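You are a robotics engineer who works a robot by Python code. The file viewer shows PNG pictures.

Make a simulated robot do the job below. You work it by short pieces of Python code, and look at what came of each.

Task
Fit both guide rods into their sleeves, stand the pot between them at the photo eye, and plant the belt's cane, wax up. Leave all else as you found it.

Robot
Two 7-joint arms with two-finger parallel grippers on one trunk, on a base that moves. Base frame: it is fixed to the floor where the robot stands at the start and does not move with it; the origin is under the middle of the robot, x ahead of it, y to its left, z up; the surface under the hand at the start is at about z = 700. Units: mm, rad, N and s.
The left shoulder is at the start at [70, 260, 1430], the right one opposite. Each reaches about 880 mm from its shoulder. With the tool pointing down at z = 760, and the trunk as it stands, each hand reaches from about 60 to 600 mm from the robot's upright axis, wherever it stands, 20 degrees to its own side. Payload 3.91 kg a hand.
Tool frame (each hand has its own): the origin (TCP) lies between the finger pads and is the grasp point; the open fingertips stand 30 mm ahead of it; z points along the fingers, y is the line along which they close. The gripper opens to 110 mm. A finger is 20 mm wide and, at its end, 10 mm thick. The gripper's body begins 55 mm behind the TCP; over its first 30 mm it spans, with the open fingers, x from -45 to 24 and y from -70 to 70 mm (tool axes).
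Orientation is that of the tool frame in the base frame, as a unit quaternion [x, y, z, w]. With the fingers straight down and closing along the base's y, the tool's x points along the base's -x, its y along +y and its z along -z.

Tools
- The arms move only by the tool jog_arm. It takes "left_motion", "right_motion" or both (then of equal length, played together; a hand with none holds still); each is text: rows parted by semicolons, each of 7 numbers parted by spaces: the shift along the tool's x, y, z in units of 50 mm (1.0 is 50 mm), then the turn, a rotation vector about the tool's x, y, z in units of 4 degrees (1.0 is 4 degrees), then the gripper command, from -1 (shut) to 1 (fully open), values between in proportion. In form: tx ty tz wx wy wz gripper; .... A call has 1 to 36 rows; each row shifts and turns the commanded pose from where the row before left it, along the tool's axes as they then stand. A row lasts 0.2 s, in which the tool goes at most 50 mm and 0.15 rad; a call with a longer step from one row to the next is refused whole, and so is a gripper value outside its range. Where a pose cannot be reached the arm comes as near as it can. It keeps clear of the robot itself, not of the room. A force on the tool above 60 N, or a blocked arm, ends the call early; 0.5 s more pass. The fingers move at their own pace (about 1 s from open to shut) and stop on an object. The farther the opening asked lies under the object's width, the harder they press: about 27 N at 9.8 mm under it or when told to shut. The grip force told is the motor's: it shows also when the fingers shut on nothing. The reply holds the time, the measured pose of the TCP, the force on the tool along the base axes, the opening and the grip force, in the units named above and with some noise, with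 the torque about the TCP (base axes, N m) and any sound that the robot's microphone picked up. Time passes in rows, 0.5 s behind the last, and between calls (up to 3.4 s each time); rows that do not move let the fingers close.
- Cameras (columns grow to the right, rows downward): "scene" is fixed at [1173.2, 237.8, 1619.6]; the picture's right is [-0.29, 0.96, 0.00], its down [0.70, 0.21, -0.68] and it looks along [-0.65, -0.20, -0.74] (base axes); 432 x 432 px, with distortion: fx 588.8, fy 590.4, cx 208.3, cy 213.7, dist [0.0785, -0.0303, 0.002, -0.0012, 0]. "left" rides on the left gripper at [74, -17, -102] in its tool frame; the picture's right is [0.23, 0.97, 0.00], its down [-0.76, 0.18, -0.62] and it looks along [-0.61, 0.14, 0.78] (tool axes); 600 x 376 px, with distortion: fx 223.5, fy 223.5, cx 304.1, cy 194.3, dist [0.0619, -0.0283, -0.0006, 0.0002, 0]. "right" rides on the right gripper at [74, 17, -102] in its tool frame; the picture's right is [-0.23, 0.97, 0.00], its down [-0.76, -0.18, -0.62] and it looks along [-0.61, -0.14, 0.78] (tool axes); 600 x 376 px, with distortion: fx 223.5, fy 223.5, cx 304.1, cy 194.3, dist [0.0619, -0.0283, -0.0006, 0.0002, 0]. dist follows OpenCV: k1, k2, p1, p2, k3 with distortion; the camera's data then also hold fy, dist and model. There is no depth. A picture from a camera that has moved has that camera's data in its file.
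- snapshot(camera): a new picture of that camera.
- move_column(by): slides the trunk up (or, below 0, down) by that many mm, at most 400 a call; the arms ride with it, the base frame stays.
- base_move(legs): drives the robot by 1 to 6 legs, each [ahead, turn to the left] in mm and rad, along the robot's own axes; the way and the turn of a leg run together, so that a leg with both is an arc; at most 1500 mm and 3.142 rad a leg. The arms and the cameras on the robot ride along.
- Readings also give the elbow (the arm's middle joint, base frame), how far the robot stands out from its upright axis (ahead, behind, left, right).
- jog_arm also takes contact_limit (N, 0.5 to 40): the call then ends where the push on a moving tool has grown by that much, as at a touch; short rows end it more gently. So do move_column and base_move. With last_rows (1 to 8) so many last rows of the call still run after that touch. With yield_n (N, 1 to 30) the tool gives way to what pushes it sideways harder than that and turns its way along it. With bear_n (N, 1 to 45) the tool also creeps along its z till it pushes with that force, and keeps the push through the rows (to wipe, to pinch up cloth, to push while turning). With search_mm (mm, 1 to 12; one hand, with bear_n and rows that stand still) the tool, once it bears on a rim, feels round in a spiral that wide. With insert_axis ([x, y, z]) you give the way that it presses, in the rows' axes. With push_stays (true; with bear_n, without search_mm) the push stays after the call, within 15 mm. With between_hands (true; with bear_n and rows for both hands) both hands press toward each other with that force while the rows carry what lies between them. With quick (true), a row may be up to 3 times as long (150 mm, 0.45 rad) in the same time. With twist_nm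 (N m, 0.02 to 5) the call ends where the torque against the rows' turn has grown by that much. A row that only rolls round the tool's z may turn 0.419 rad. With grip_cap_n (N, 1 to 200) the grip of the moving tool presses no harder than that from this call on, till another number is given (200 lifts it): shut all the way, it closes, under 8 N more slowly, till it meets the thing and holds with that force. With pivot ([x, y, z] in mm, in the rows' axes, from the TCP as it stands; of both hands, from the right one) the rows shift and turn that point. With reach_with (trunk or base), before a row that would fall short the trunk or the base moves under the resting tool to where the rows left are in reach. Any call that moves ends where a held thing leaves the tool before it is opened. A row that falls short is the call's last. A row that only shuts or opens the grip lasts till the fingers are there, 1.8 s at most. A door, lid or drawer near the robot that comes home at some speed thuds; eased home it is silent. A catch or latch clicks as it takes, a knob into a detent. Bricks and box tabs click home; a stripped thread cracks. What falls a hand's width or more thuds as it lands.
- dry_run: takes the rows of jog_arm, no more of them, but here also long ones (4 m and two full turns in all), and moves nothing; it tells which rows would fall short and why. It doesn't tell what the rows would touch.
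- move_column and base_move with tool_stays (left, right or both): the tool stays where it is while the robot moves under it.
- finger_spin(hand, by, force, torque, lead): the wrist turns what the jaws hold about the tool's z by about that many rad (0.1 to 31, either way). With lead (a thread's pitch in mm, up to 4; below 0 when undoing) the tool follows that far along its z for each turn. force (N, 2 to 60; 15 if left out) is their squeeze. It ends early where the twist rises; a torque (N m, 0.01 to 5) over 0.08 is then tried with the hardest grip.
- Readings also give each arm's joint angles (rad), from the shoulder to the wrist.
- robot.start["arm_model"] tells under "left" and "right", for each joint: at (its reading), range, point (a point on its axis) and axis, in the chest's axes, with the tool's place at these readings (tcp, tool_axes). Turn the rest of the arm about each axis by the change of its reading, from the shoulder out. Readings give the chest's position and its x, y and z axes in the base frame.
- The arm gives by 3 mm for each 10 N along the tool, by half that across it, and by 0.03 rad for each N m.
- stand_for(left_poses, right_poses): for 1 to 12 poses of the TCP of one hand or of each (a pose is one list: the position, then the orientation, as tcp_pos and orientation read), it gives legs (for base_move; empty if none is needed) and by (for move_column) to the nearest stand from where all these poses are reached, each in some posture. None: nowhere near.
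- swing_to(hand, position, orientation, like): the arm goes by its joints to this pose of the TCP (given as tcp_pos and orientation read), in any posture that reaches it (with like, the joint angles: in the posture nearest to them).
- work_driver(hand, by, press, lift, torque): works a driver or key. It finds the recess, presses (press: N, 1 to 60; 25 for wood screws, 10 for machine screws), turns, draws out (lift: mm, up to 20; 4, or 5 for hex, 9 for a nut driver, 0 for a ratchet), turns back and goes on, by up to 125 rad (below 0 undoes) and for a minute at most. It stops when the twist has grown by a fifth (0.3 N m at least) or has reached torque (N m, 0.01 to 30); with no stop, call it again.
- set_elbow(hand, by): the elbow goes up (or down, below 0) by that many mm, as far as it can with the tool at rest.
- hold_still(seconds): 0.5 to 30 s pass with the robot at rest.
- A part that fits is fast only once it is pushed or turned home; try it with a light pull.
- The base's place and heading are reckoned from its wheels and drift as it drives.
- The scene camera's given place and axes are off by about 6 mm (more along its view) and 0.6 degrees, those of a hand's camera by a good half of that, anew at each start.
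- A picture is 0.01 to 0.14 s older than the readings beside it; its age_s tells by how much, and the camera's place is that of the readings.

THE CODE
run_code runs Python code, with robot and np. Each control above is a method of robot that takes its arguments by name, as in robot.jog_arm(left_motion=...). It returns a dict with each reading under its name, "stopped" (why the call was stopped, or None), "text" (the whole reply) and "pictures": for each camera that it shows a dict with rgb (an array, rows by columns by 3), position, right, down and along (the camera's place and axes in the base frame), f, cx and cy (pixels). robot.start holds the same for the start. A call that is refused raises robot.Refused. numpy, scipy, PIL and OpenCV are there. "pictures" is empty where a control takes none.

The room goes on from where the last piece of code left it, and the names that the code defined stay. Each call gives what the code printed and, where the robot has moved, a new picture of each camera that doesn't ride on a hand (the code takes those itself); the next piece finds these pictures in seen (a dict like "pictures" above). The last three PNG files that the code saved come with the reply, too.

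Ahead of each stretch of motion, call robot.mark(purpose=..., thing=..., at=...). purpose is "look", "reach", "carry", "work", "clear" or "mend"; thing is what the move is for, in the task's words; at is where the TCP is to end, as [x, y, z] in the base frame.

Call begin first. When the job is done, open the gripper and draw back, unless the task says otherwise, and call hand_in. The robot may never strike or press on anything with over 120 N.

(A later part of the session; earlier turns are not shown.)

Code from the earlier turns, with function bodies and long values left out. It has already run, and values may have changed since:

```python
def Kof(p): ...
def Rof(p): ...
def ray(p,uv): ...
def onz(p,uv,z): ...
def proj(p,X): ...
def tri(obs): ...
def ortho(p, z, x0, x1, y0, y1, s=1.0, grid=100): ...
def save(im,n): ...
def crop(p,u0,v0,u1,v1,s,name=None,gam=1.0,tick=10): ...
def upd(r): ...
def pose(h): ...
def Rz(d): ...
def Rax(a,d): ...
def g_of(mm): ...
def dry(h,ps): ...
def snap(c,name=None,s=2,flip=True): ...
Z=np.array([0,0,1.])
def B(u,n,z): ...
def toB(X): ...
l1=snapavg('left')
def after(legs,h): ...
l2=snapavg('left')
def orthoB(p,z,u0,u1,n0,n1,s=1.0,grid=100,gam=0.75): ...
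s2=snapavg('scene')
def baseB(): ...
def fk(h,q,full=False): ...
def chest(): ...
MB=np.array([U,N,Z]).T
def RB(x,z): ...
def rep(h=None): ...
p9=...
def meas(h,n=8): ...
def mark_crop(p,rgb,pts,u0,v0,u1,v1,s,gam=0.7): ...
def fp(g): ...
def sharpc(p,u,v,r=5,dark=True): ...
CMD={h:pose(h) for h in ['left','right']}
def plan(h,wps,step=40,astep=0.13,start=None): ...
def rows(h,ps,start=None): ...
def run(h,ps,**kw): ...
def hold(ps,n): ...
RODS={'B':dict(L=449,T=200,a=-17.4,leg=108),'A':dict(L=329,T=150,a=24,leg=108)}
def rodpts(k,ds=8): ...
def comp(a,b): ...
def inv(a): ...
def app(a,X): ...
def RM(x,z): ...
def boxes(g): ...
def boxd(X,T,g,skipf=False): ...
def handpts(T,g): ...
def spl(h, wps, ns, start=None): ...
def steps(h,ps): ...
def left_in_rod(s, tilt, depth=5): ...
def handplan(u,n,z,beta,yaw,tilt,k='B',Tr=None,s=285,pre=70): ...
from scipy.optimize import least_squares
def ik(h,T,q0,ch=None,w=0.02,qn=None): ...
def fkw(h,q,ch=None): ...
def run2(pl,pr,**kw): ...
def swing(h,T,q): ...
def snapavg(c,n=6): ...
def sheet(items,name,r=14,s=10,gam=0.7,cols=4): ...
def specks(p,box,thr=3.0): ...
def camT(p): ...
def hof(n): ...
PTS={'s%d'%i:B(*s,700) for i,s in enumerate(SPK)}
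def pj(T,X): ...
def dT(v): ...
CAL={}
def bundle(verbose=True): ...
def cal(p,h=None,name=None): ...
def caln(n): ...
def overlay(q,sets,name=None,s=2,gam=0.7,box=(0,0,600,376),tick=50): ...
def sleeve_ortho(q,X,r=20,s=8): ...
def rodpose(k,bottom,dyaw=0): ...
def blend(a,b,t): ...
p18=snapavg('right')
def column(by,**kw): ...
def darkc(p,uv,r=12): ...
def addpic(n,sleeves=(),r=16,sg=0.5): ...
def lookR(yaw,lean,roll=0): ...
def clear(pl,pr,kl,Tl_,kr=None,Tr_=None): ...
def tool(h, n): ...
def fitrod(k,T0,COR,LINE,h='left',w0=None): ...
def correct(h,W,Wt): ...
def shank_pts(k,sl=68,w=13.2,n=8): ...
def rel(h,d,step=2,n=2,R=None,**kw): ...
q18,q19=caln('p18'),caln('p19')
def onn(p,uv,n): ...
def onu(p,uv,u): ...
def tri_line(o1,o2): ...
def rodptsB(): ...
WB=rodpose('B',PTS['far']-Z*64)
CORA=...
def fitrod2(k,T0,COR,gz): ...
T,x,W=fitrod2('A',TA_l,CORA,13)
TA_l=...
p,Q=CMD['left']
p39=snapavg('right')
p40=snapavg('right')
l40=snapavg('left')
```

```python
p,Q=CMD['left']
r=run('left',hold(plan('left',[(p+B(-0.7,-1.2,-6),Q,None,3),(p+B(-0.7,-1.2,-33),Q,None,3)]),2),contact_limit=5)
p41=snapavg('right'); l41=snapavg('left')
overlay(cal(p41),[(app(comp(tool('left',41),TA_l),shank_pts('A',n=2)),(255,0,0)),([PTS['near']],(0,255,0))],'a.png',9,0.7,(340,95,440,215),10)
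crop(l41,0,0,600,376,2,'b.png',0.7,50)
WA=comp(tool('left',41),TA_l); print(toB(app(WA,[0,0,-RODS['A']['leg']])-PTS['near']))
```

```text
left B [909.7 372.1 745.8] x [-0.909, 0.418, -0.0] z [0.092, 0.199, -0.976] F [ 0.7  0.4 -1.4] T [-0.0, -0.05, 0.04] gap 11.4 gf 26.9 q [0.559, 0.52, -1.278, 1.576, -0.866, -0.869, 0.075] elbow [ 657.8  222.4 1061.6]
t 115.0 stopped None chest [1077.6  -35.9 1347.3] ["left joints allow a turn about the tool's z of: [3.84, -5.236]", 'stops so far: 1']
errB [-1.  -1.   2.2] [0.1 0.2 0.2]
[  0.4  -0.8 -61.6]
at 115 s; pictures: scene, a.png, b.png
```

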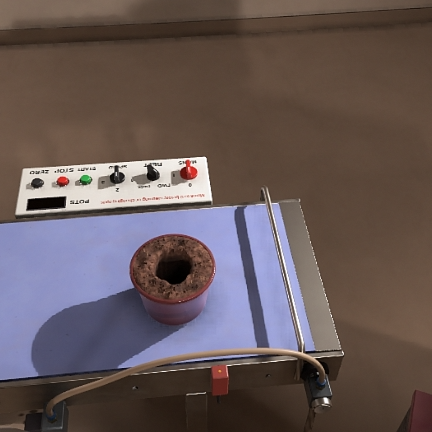

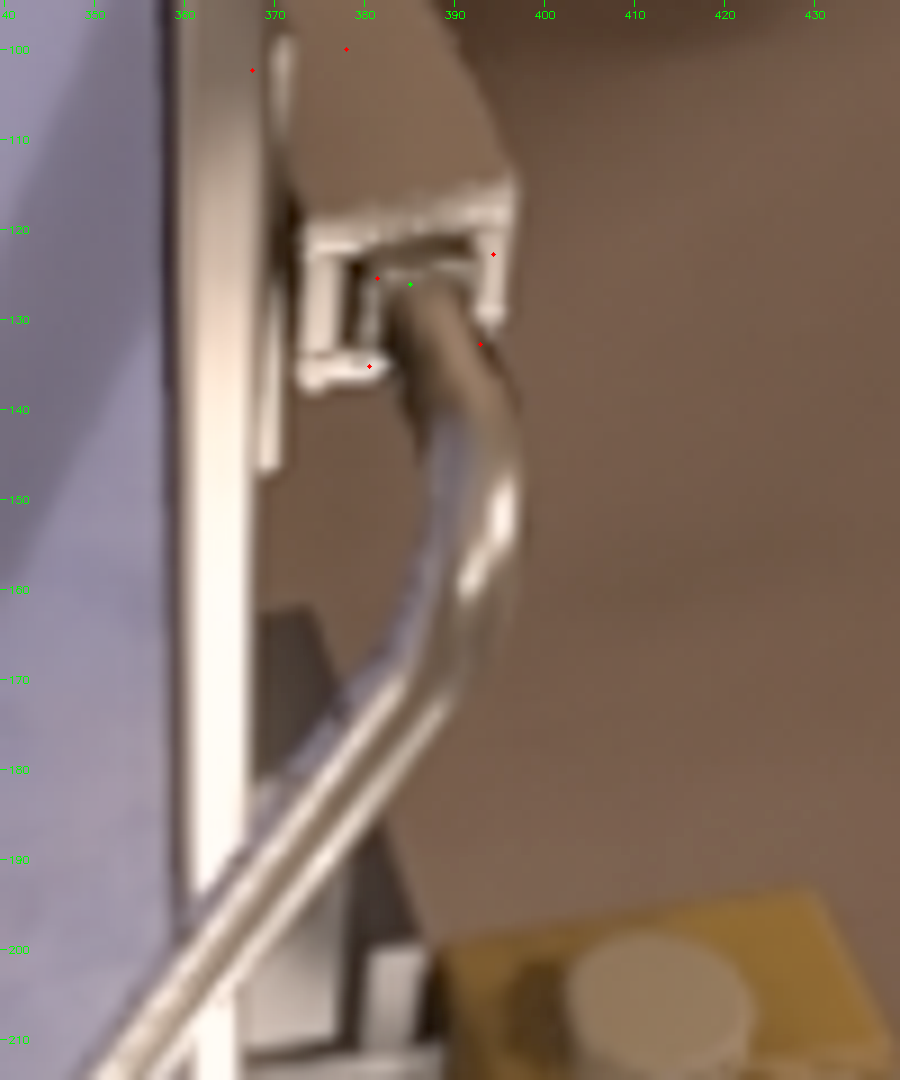

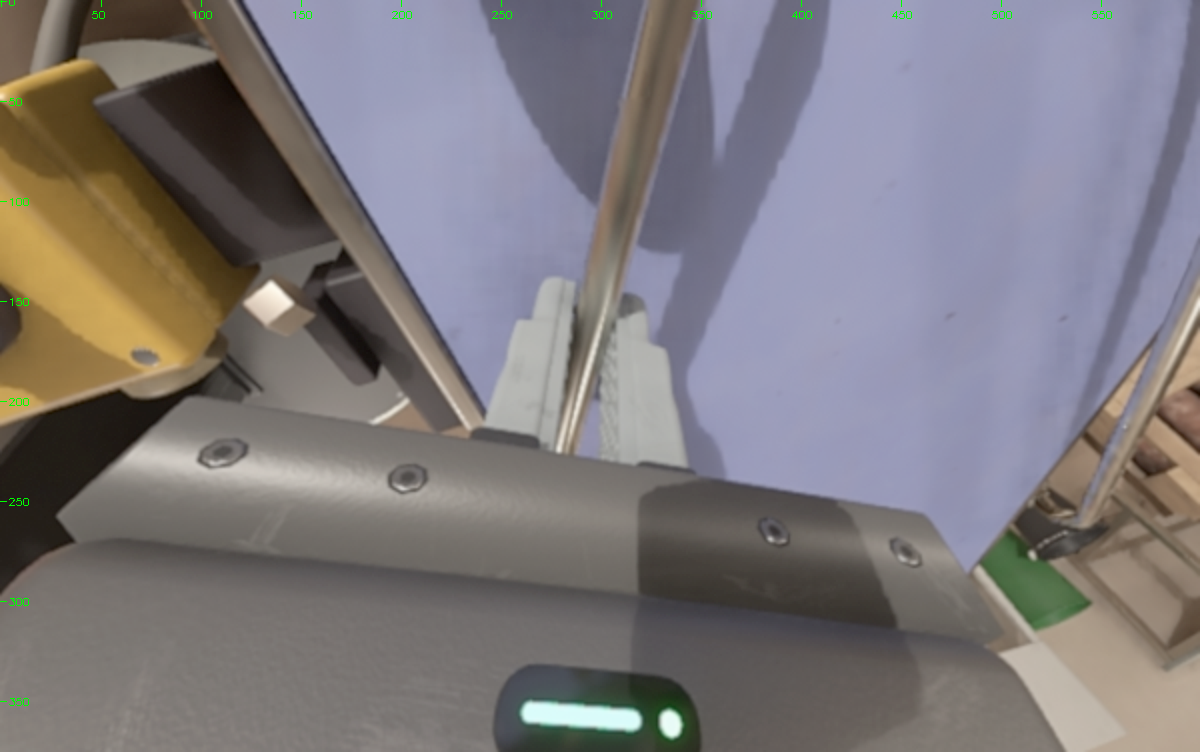

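```python
pR,RR=CMD['right']; pL,RL=CMD['left']
e1=MB.T@WA[1].apply([1,0,0])
Rp=RB(-e1,-Z+e1*0.4); knee=app(WA,[12,0,-4]); Tpress=(knee-Rp.apply([0,0,30+6.5]),Rp); print(toB(Tpress[0]))
g30=g_of(30)
pl=[(pL,RL,g30)]*2+spl('left',[(app((pL,RL),[0,0,-3]),RL,g30),(app((pL,RL),[0,0,-50]),RL,g30),(B(830,390,860),blend(RL,lookR(-60,5),.6),g_of(75))],[1,2,4])
pr=[(pR,RR,-1)]*3+spl('right',[(Tpress[0]+Z*18,Rp,-1)],[6])
print(steps('left',pl),steps('right',pr),[round(boxd(handpts(b[:2],-1),a[:2],a[2])) for a,b in zip(pl,pr)])
r=robot.dry_run(left_motion=rows('left',hold(pl,3)),right_motion=rows('right',pr+spl('right',[(Tpress[0]-Z*8,Rp,-1)],[3],pr[-1][:2]))); print(r['text'])
if 'every row' in r['text']:
    robot.mark(purpose='reach',thing='short guide rod',at=Tpress[0].tolist())
    r=run2(pl,pr)
    p42=snapavg('right'); l42=snapavg('left')
    overlay(cal(p42),[(app(WA,rodpts('A')),(255,0,0))],'a.png',6,0.7,(230,60,400,200),10)
    overlay(cal(l42),[(app(WA,rodpts('A')),(255,0,0)),(app(WB,rodptsB()),(255,0,0))],'b.png')
    if not r['stopped']:
        robot.mark(purpose='work',thing='short guide rod',at=Tpress[0].tolist())
        r=run('right',plan('right',[(Tpress[0]+Z*5,Rp,None,5),(Tpress[0]-Z*12,Rp,None,1.5)]),contact_limit=14)
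        p43=snapavg('right'); overlay(cal(p43),[(app(WA,rodpts('A')),(255,0,0))],'c.png',6,0.7,(230,60,400,200),10)
```

```text
[1085.4  294.7  762.5]
(np.float64(26.28056324958936), 0.1461235828022697) (np.float64(20.347408996293314), 0.08078025110481535) [158, 158, 157, 147, 139, 163, 171, 172, 182]
every row is in reach
left B [829.7 392.  860.6] x [-0.988, -0.135, -0.08] z [0.066, 0.107, -0.992] F [ 0.2 -0.2  0.3] T [0.01, -0.02, -0.01] gap 74.9 gf 0.1 q [0.885, 0.714, -1.37, 1.836, -1.295, -0.611, 1.094] elbow [ 595.2  276.7 1158. ]
right B [1084.3  296.6  778.3] x [0.844, -0.392, -0.367] z [-0.333, 0.154, -0.93] F [ 0.5  0.5 -0.4] T [0.04, 0.02, 0.02] gap 0.0 gf 19.6 q [0.932, 0.23, -1.997, 1.717, -0.576, -0.747, 1.543] elbow [1397.   325.5 1110.4]
t 118.3 stopped None chest [1077.8  -36.  1347.3] ["left joints allow a turn about the tool's z of: [4.189, -1.92]", "right joints allow a turn about the tool's z of: [3.491, -4.887]", 'stops so far: 1']
errB [-0.3  2.   0.6] [-0.   0.  -0.1]
errB [-1.1  1.9 -2.2] [-0.2 -0.2 -0.2]
right B [1085.4  295.9  764.2] x [0.843, -0.391, -0.371] z [-0.336, 0.156, -0.929] F [ 1.9 -0.4  1.8] T [0.01, -0.01, 0.01] gap 0.0 gf 19.8 q [0.901, 0.229, -2.007, 1.67, -0.517, -0.738, 1.484] elbow [1396.6  317.3 1105.1]
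t 121.0 stopped stopped in row 11 (right hand): the force on the tool changed by as much as was asked; the commanded pose now lies on the row's line, as far along as the tool got chest [1078.8  -36.8 1347.8] ["right joints allow a turn about the tool's z of: [3.491, -4.887]", 'stops so far: 1', "stopped in row 11 (right hand): the force on the tool changed by as much as was asked; the commanded pose now lies on the row's line, as far along as the tool got"]
errB [-0.   1.1 13.7] [ 0.  -0.  -0.2]
at 121 s; pictures: scene, a.png, b.png, c.png
```

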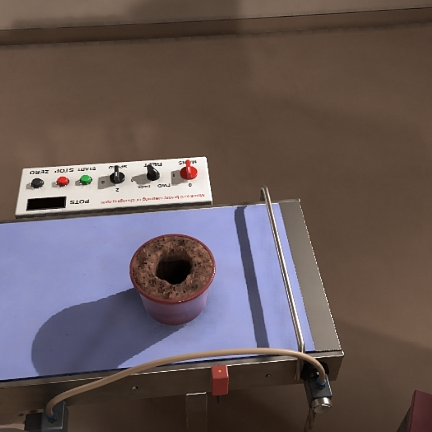

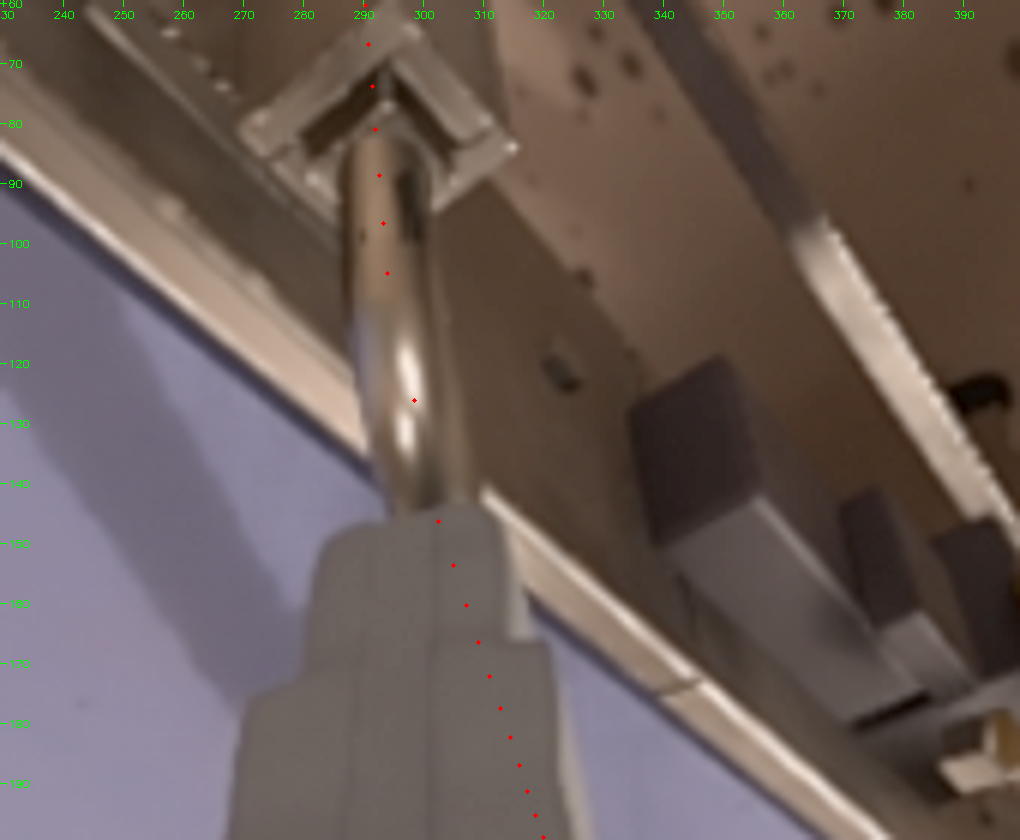

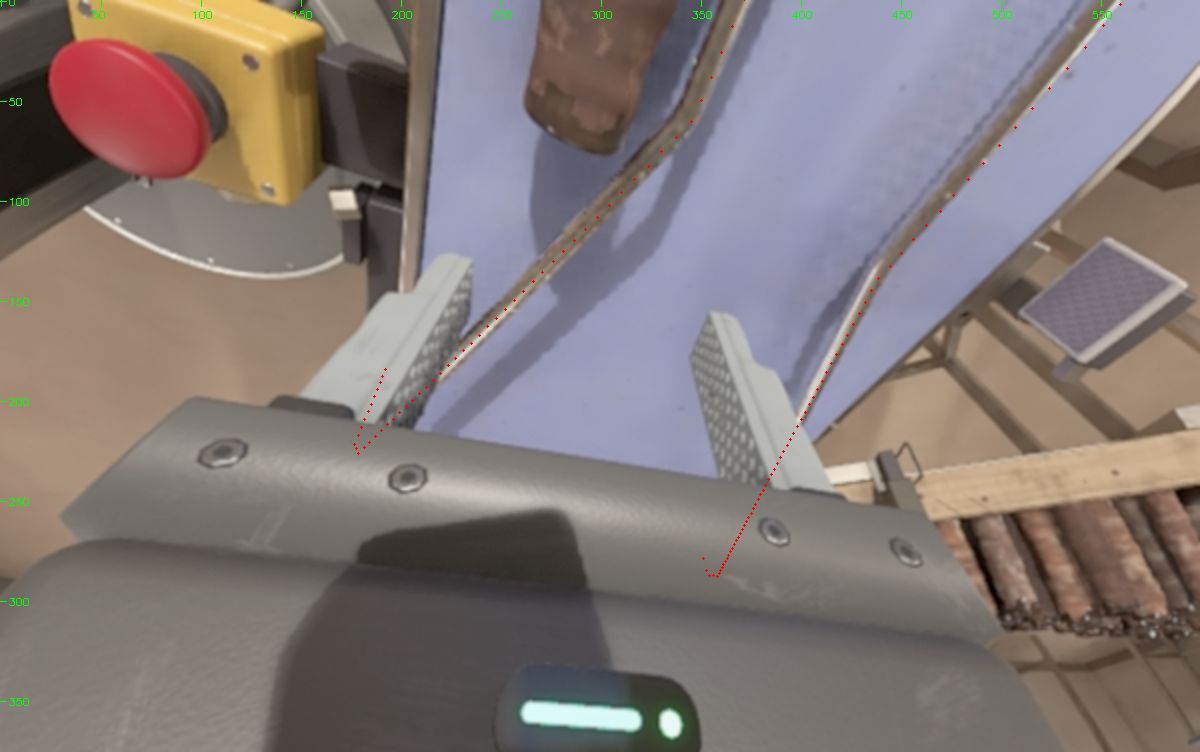

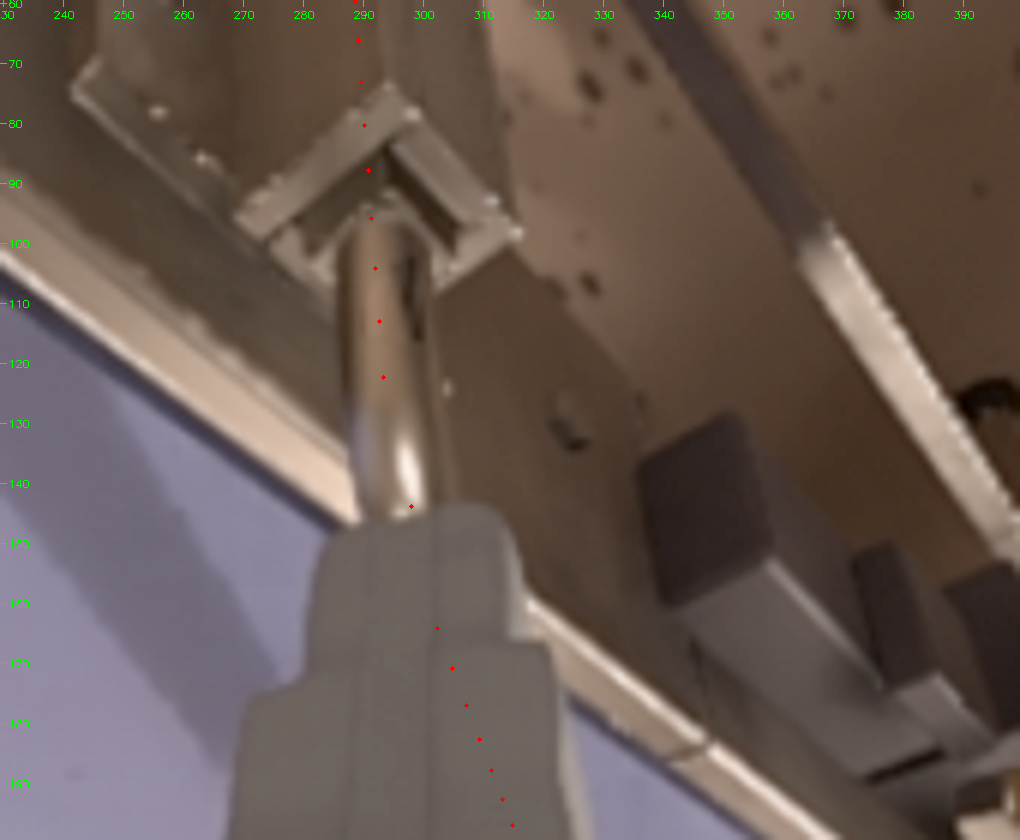

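```python
pR,RR=CMD['right']; pL,RL=CMD['left']
TlT=(B(650,480,905),lookR(-90,0)); TrT=(B(1350,400,900),lookR(0,10))
pr=spl('right',[(pR+B(8,0,25),RR,-1),(*TrT,g_of(70))],[2,11]); pl=hold(spl('left',[(*TlT,g_of(75))],[11]),2)
print(steps('left',pl),steps('right',pr))
r=robot.dry_run(left_motion=rows('left',pl),right_motion=rows('right',pr)); print(r['text'])
if 'every row' in r['text']:
    robot.mark(purpose='clear',thing='short guide rod',at=TrT[0].tolist())
    r=run2(pl,pr)
    p44=snapavg('right'); l44=snapavg('left')
    overlay(cal(l44),[(app(WA,rodpts('A')),(255,0,0)),(app(WB,rodptsB()),(255,0,0))],'a.png')
    crop(p44,0,0,600,376,2,'b.png',0.7,50)
    save(orthoB(cal(l44),730,540,1000,220,800,2.2,50),'c.png')
```

```text
(np.float64(18.746900570273976), 0.017270628833626768) (np.float64(27.118441821378855), 0.1047989859158271)
every row is in reach
left B [650.8 483.2 904.9] x [-1.0, 0.007, -0.002] z [0.002, 0.004, -1.0] F [ 0.2 -0.3 -0.4] T [0.01, -0.0, 0.03] gap 74.9 gf 0.0 q [1.169, 0.864, -1.51, 1.367, -1.274, -0.202, 0.461] elbow [ 549.7  285.9 1244. ]
right B [1350.   399.   900.1] x [-0.001, -0.984, -0.178] z [-0.006, 0.178, -0.984] F [ 0.4 -0.5 -0.1] T [-0.0, 0.04, -0.03] gap 70.0 gf 0.0 q [1.204, 0.742, -1.756, 1.974, -1.185, -0.579, 2.721] elbow [1572.3  310.6 1231.1]
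t 124.0 stopped None chest [1078.7  -36.4 1348.1] ["left joints allow a turn about the tool's z of: [3.665, -2.618]", "right joints allow a turn about the tool's z of: [0.175, -5.76]", 'stops so far: 1']
errB [ 0.8  3.2 -0.1] [ 0.2 -0.1 -0.4]
errB [-0.  -1.   0.1] [0.2 0.3 0. ]
at 124 s; pictures: scene, a.png, b.png, c.png
```

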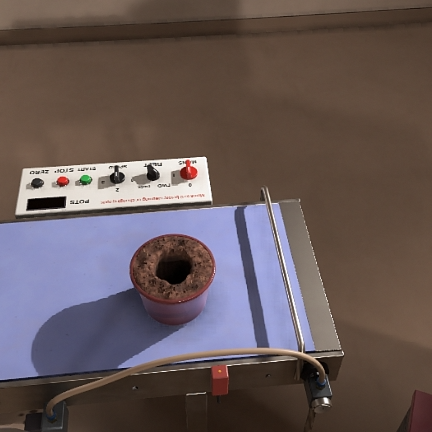

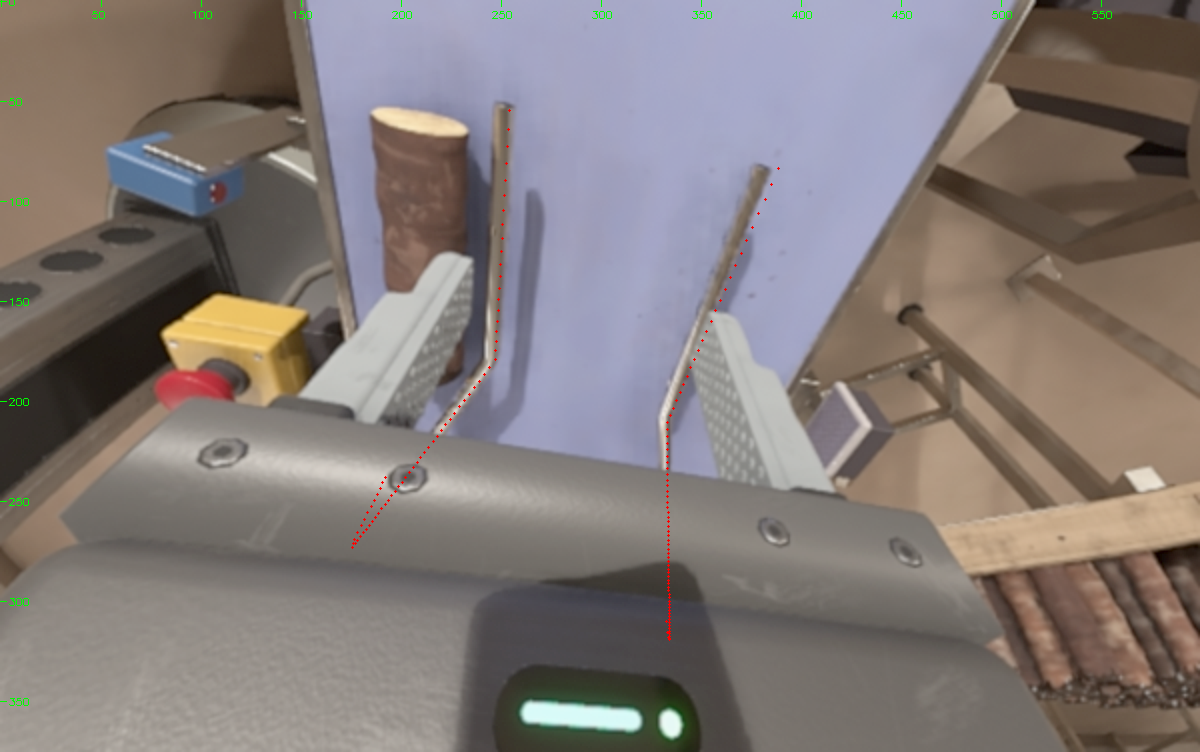

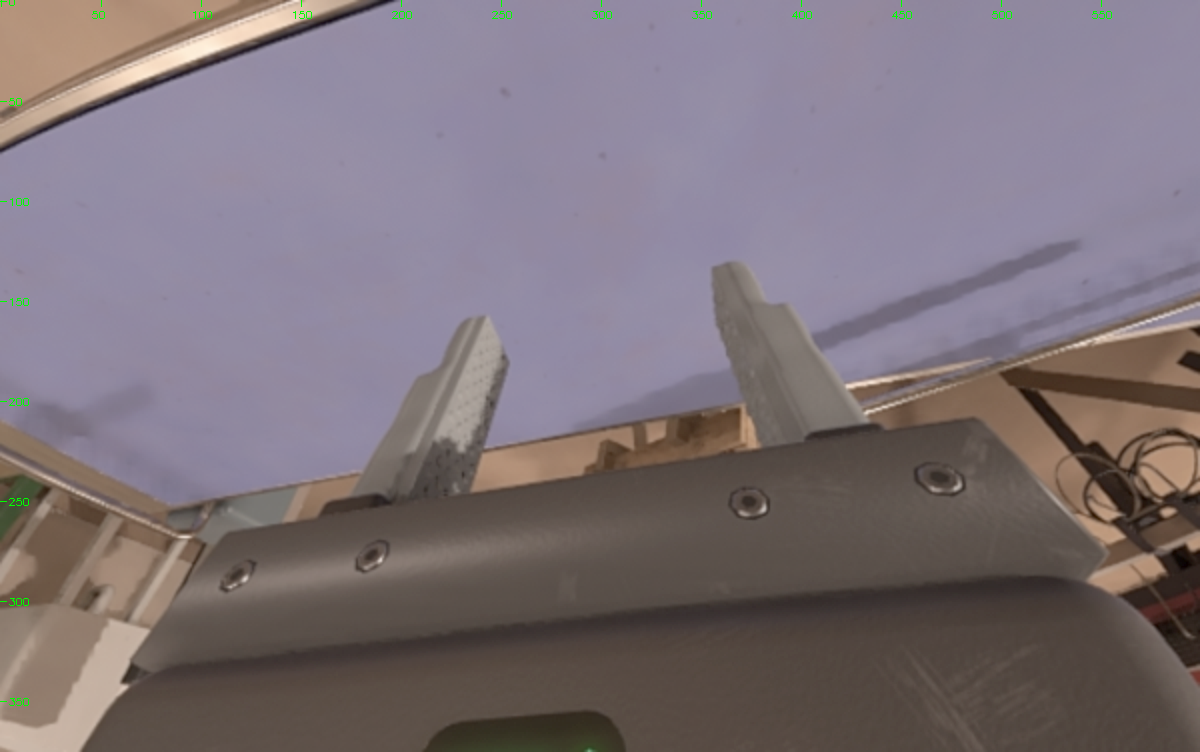

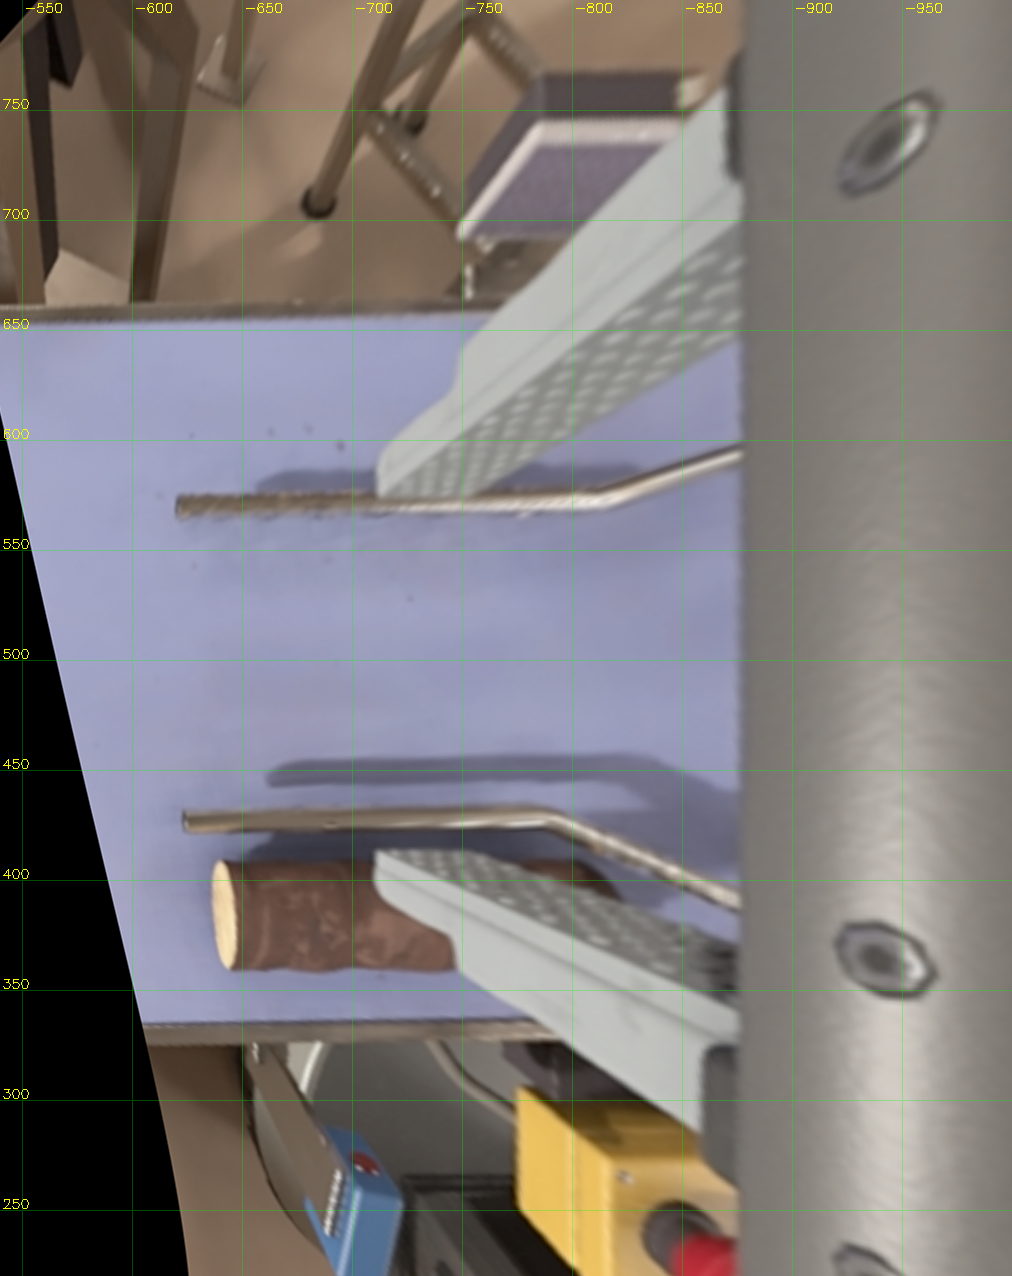

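```python
q44=cal(l44); q42=cal(l42); q24=caln('l24')
sheet([('l44',l44,(108.5,96)),('p18',p18,(580,171)),('l44',l44,(428,205)),('l42',l42,(570,140)),('l44 A tip',l44,(251,52)),('l44 B tip',l44,(380,83)),('l44 cane',l44,(210,61)),('l2',l2,(410,100))],'a.png',26,6)
for n,o in [('lens',[(q44,(108.5,96)),(q18,(580,170.5))]),('refl top -u',[(q44,(436,210.5)),(q42,(593,142.5)),(q24,(502,24))]),('refl bottom -u',[(q44,(420,191)),(q42,(553,118.5)),(q24,(452.5,16.5))]),('refl top +u',[(q42,(540,182)),(q24,(441,97))]),
   ('A bend',[(q44,(245,179)),(q42,(342,59))]),('B bend',[(q44,(331.5,209)),(q42,(438,133))])]:
    X,e=tri(o); print(n,toB(X),e)
print('tips',toB(onz(q44,(251.5,52),730)),toB(onz(q44,(380,83),728)),'cane cut',toB(onz(q44,(210,61),723.5)))
# pot
def circ(c,r,z,n=72): a=np.linspace(0,2*np.pi,n); return np.stack([c[0]+r*np.cos(a),c[1]+r*np.sin(a),np.full(n,z)],1)
ql1=cal(l1,'left')
def fitcirc(obs,x0,zfix=None):
    def f(x):
        z=zfix or x[3]; return np.concatenate([[np.linalg.norm(onz(p,uv,z)[:2]-x[:2])-x[2] for uv in us] for p,us in obs])
    s=least_squares(f,x0); return s.x,s.fun.round(1)
rimS=[(129.8,270),(215.8,268),(172,233.6),(172,303.8),(141,246),(204,245),(141,293),(204,292)]
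rimL=[(167.5,115),(120,156.2),(60,139),(0,77),(96,0),(140,53),(25,112)]
x,e=fitcirc([(s2,rimS),(ql1,rimL)],[590,-5,75,803]); print(x,e,toB(np.array([x[0],x[1],x[3]])))
xb,e=fitcirc([(s2,[(174,324.6),(160,322),(190,320.5),(150,315),(200,313)])],[590,-5,55],700); print(xb,e)
save(np.hstack([overlay(s2,[(circ(x,x[2],x[3]),(0,255,0)),(circ(xb,xb[2],700),(0,255,0))],None,5,0.7,(115,220,235,340),10),overlay(ql1,[(circ(x,x[2],x[3]),(0,255,0)),(circ(x,xb[2],700),(0,255,0))],None,3,0.7,(0,0,220,200),20)]),'b.png')
```

```text
lens [695.  285.6 754.5] [2.7, 2.7]
refl top -u [755.4 708.6 764.9] [1.0, 1.7, 1.0]
refl bottom -u [756.4 705.2 716.1] [1.0, 0.2, 0.8]
refl top +u [813.8 706.7 768. ] [0.1, 0.1]
A bend [785.2 429.7 732. ] [0.0, 0.0]
B bend [814.8 573.3 729. ] [1.5, 1.5]
tips [623.7 426.5 730. ] [620.9 569.6 728. ] cane cut [643.5 382.6 723.5]
[590.6  -1.7  75.1 802.1] [-0.5 -0.6  1.9  0.4  1.  -1.8 -0.7  0.1  1.4  0.6  1.2 -2.   2.2 -2.7
 -0.5] [222.8 547.  802.1]
[584.   -4.9  58.1] [ 0.1  0.2 -0.3 -0.1  0.2]
at 124 s; pictures: a.png, b.png
```

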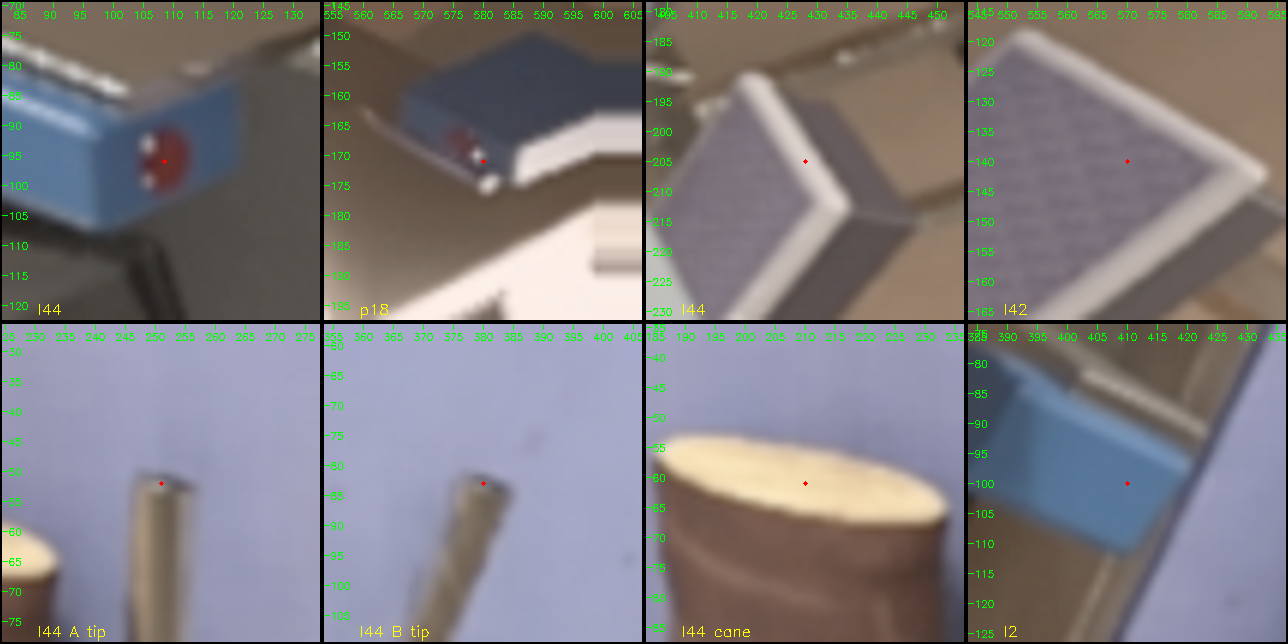

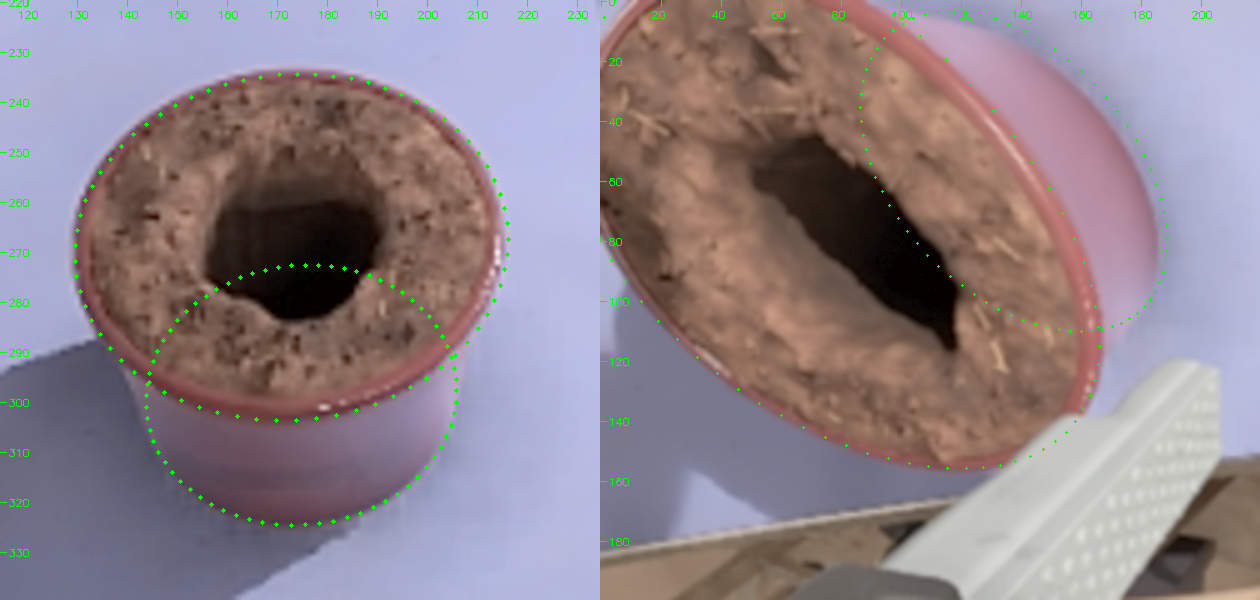

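```python
legs=[[0,float(np.radians(91.5))],[420,0],[0,-float(np.radians(91))]]
robot.mark(purpose='reach',thing='pot',at=after(legs,'left'))
r=upd(robot.base_move(legs=legs)); rep(); print(baseB())
for h in CMD: CMD[h]=pose(h)
p45=snapavg('right'); l45=snapavg('left'); s45=snapavg('scene')
POT=np.array([x[0],x[1],x[3]])
overlay(cal(l45),[(circ(POT,75,802),(0,255,0))],'a.png')
overlay(cal(p45),[(app(WA,rodpts('A')),(255,0,0)),(app(WB,rodptsB()),(255,0,0))],'b.png')
```

```text
left B [229.3 483.9 905. ] x [-1.0, 0.011, -0.003] z [0.003, -0.001, -1.0] F [ 0.3 -0.1  0.3] T [0.03, 0.02, 0.0] gap 74.9 gf 0.1 q [1.169, 0.866, -1.506, 1.368, -1.276, -0.202, 0.461] elbow [ 130.   283.4 1246. ]
right B [928.6 396.5 901. ] x [-0.002, -0.984, -0.177] z [0.0, 0.177, -0.984] F [-0.1 -0.2 -0.2] T [0.01, -0.0, 0.03] gap 70.0 gf 0.2 q [1.204, 0.74, -1.754, 1.972, -1.19, -0.578, 2.721] elbow [1152.7  307.5 1235.1]
t 134.3 stopped None chest [ 654.2  -38.9 1346.4] ['stops so far: 1']
(array([652.8, -35.8]), np.float64(89.54321309691895))
at 134 s; pictures: scene, a.png, b.png
```

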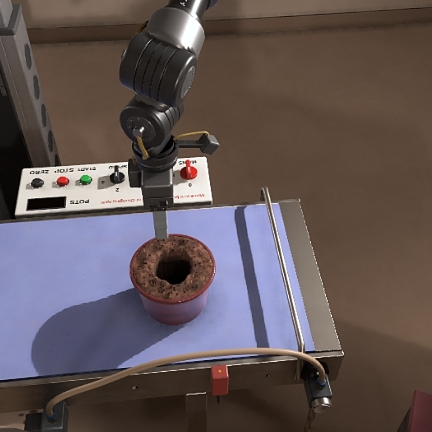

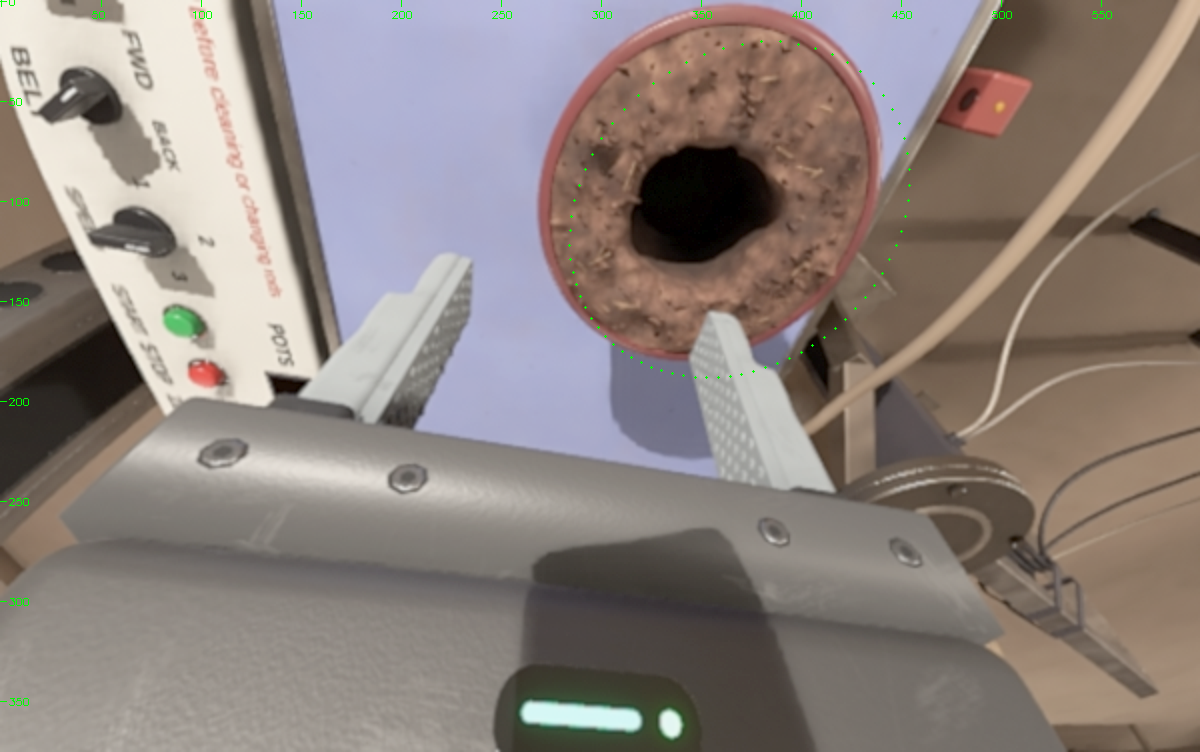

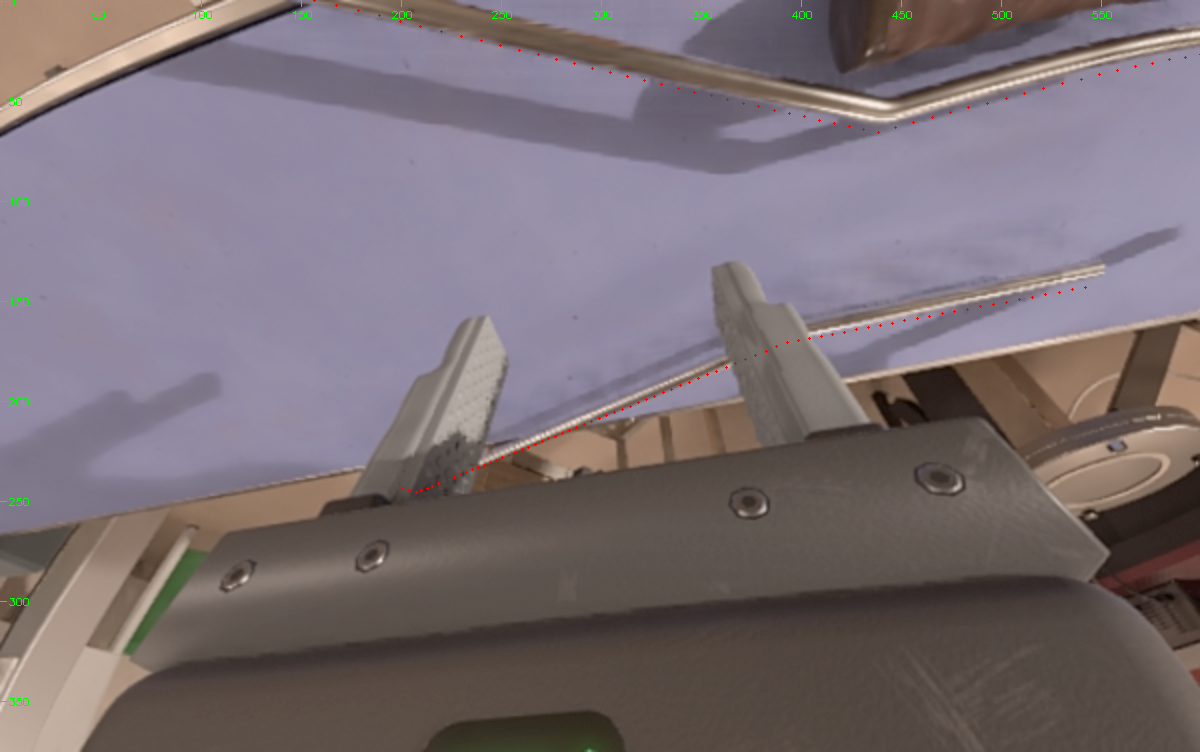

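```python
q45=cal(l45); r45=cal(p45)
rim45=[(268.3,104),(440.3,85),(360,2),(340,179.5),(290,42),(420,27),(286,152),(415,146)]
xp,e=fitcirc([(q45,rim45)],[580,0,75],802); print(xp,e,toB(np.array([*xp[:2],802])))
POT=np.array([xp[0],xp[1],802]); b=toB(POT)
save(np.hstack([orthoB(q45,z,b[0]-90,b[0]+90,b[1]-90,b[1]+90,3.6,20,g_) for z,g_ in ((802,.7),(785,.35))]),'a.png')
print('A bend',toB(onz(r45,(445,55),731)),'A',toB(onz(r45,(590,19.5),730)),'B tip',toB(onz(r45,(551,135),728)),'B',toB(onz(r45,(410,165.5),729)))
save(orthoB(r45,730,560,1200,300,720,2,50),'b.png')
Mq=dict(p9); Mq['position']=CAL['M']['right'][0]; Mq['right'],Mq['down'],Mq['along']=CAL['M']['right'][1].as_matrix().T
for uv in [(347,135),(362,132.5),(365,135),(373,152),(384,153),(395,175),(417,213),(376,220)]:
    o,d=ray(Mq,uv); X=o+d*(10-o[0])/d[0]; print(uv,X-[0,29.85,0])
```

```text
[572.8  -0.7  73.8] [ 0.8 -0.3  0.3 -0.2  0.5 -1.1 -1.1  1.2] [215.2 530.9 802. ]
A bend [780.2 424.3 731. ] A [645.8 422.4 730. ] B tip [612.6 568.  728. ] B [794.7 573.9 729. ]
(347, 135) [10.   1.2 29.8]
(362, 132.5) [10.   9.8 28.8]
(365, 135) [10.  10.7 24.8]
(373, 152) [10.  10.6  4.6]
(384, 153) [10.  15.2  1.6]
(395, 175) [ 10.   14.6 -17.6]
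(417, 213) [ 10.   14.7 -40.9]
(376, 220) [ 10.    1.  -41.3]
at 134 s; pictures: a.png, b.png
```

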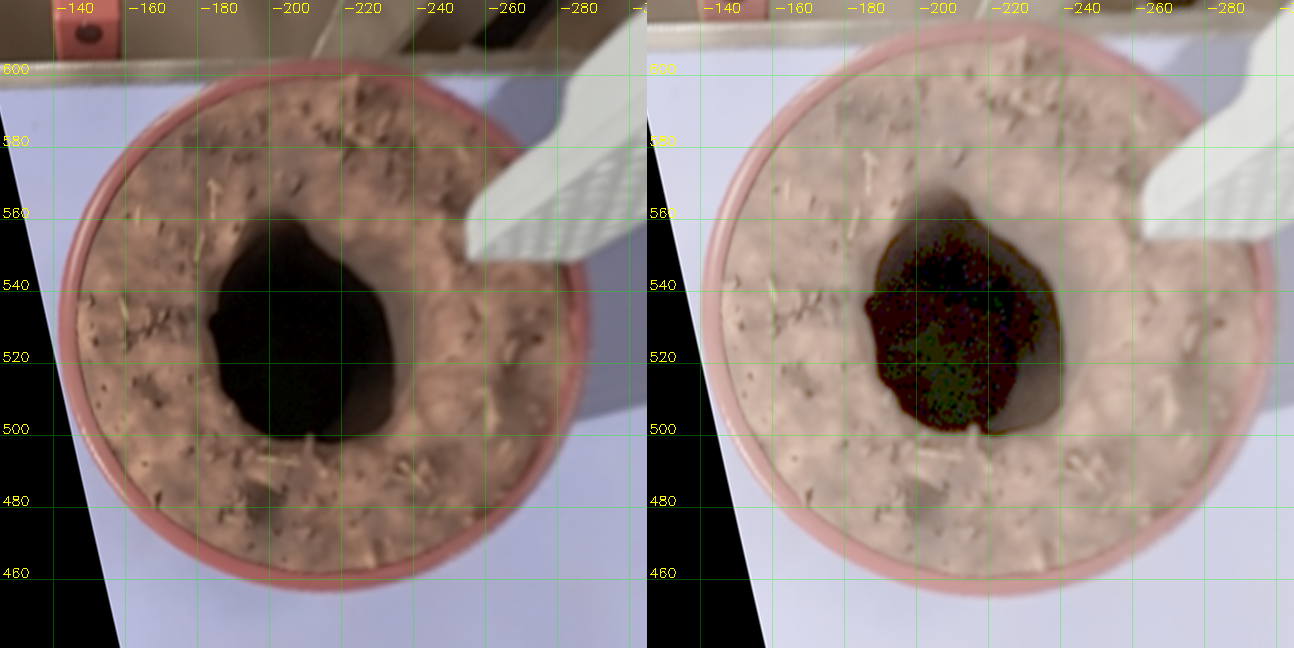

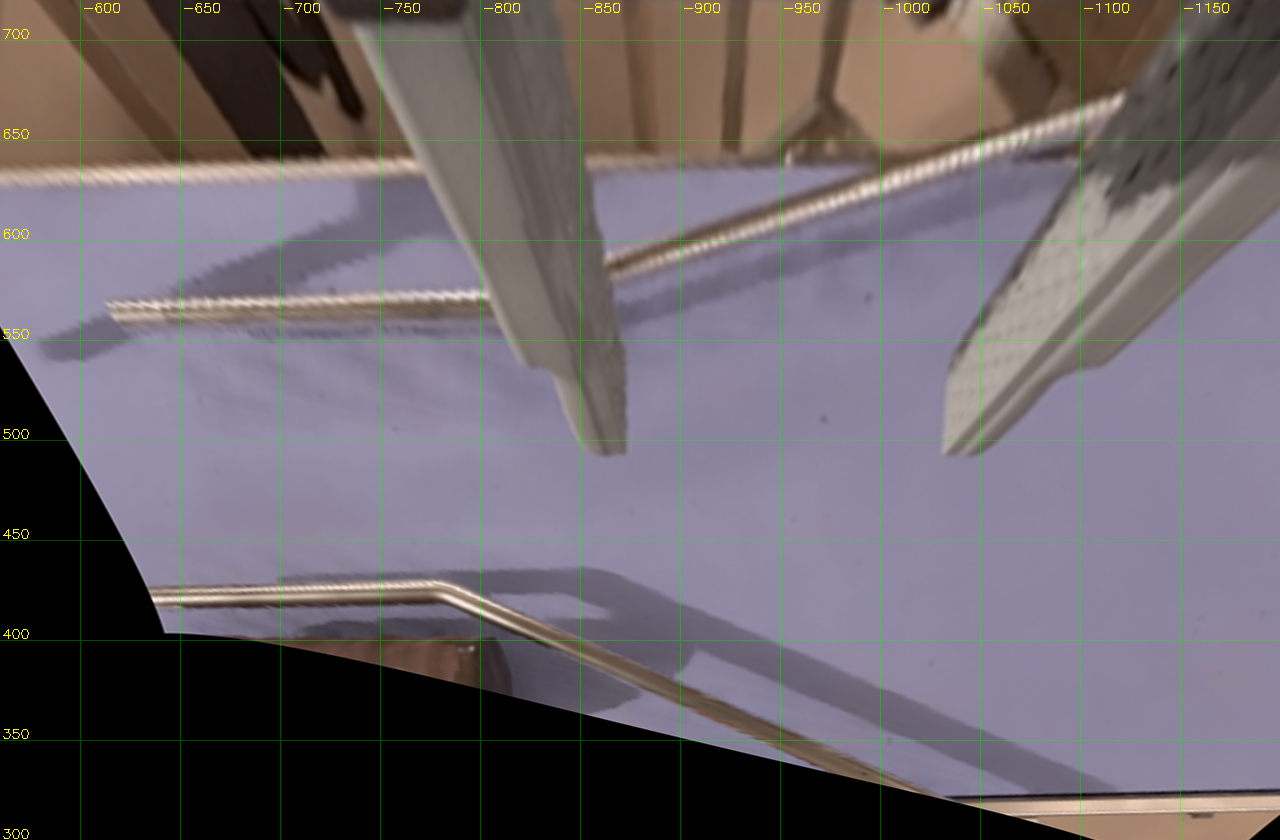

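```python
Rg=lookR(-90,0); gP=B(214,480.5,785)
robot.mark(purpose='reach',thing='pot',at=gP.tolist())
ps=plan('left',[(gP+Z*60,Rg,g_of(72),20)])
d_=dry('left',ps+plan('left',[(gP,Rg,g_of(72),10)],start=ps[-1][:2]))
if 'every row' in d_['text']:
    r=run('left',ps)
    l46=snapavg('left'); q=cal(l46)
    overlay(q,[(circ(POT,73.8,802),(0,255,0)),(circ(POT,28,785),(255,0,0))],'a.png')
```

```text
every row is in reach
left B [213.6 480.8 843.8] x [-1.0, 0.001, -0.001] z [0.001, -0.002, -1.0] F [-0.   0.8  0.2] T [-0.02, 0.01, -0.01] gap 71.6 gf 0.0 q [1.07, 0.813, -1.532, 1.189, -1.136, -0.187, 0.332] elbow [ 144.2  282.5 1213.7]
t 136.1 stopped None chest [ 654.3  -38.7 1346.4] ["left joints allow a turn about the tool's z of: [3.665, -2.967]", 'stops so far: 1']
errB [-0.4  0.3 -1.2] [-0.1 -0.1 -0.1]
at 136 s; pictures: scene, a.png
```

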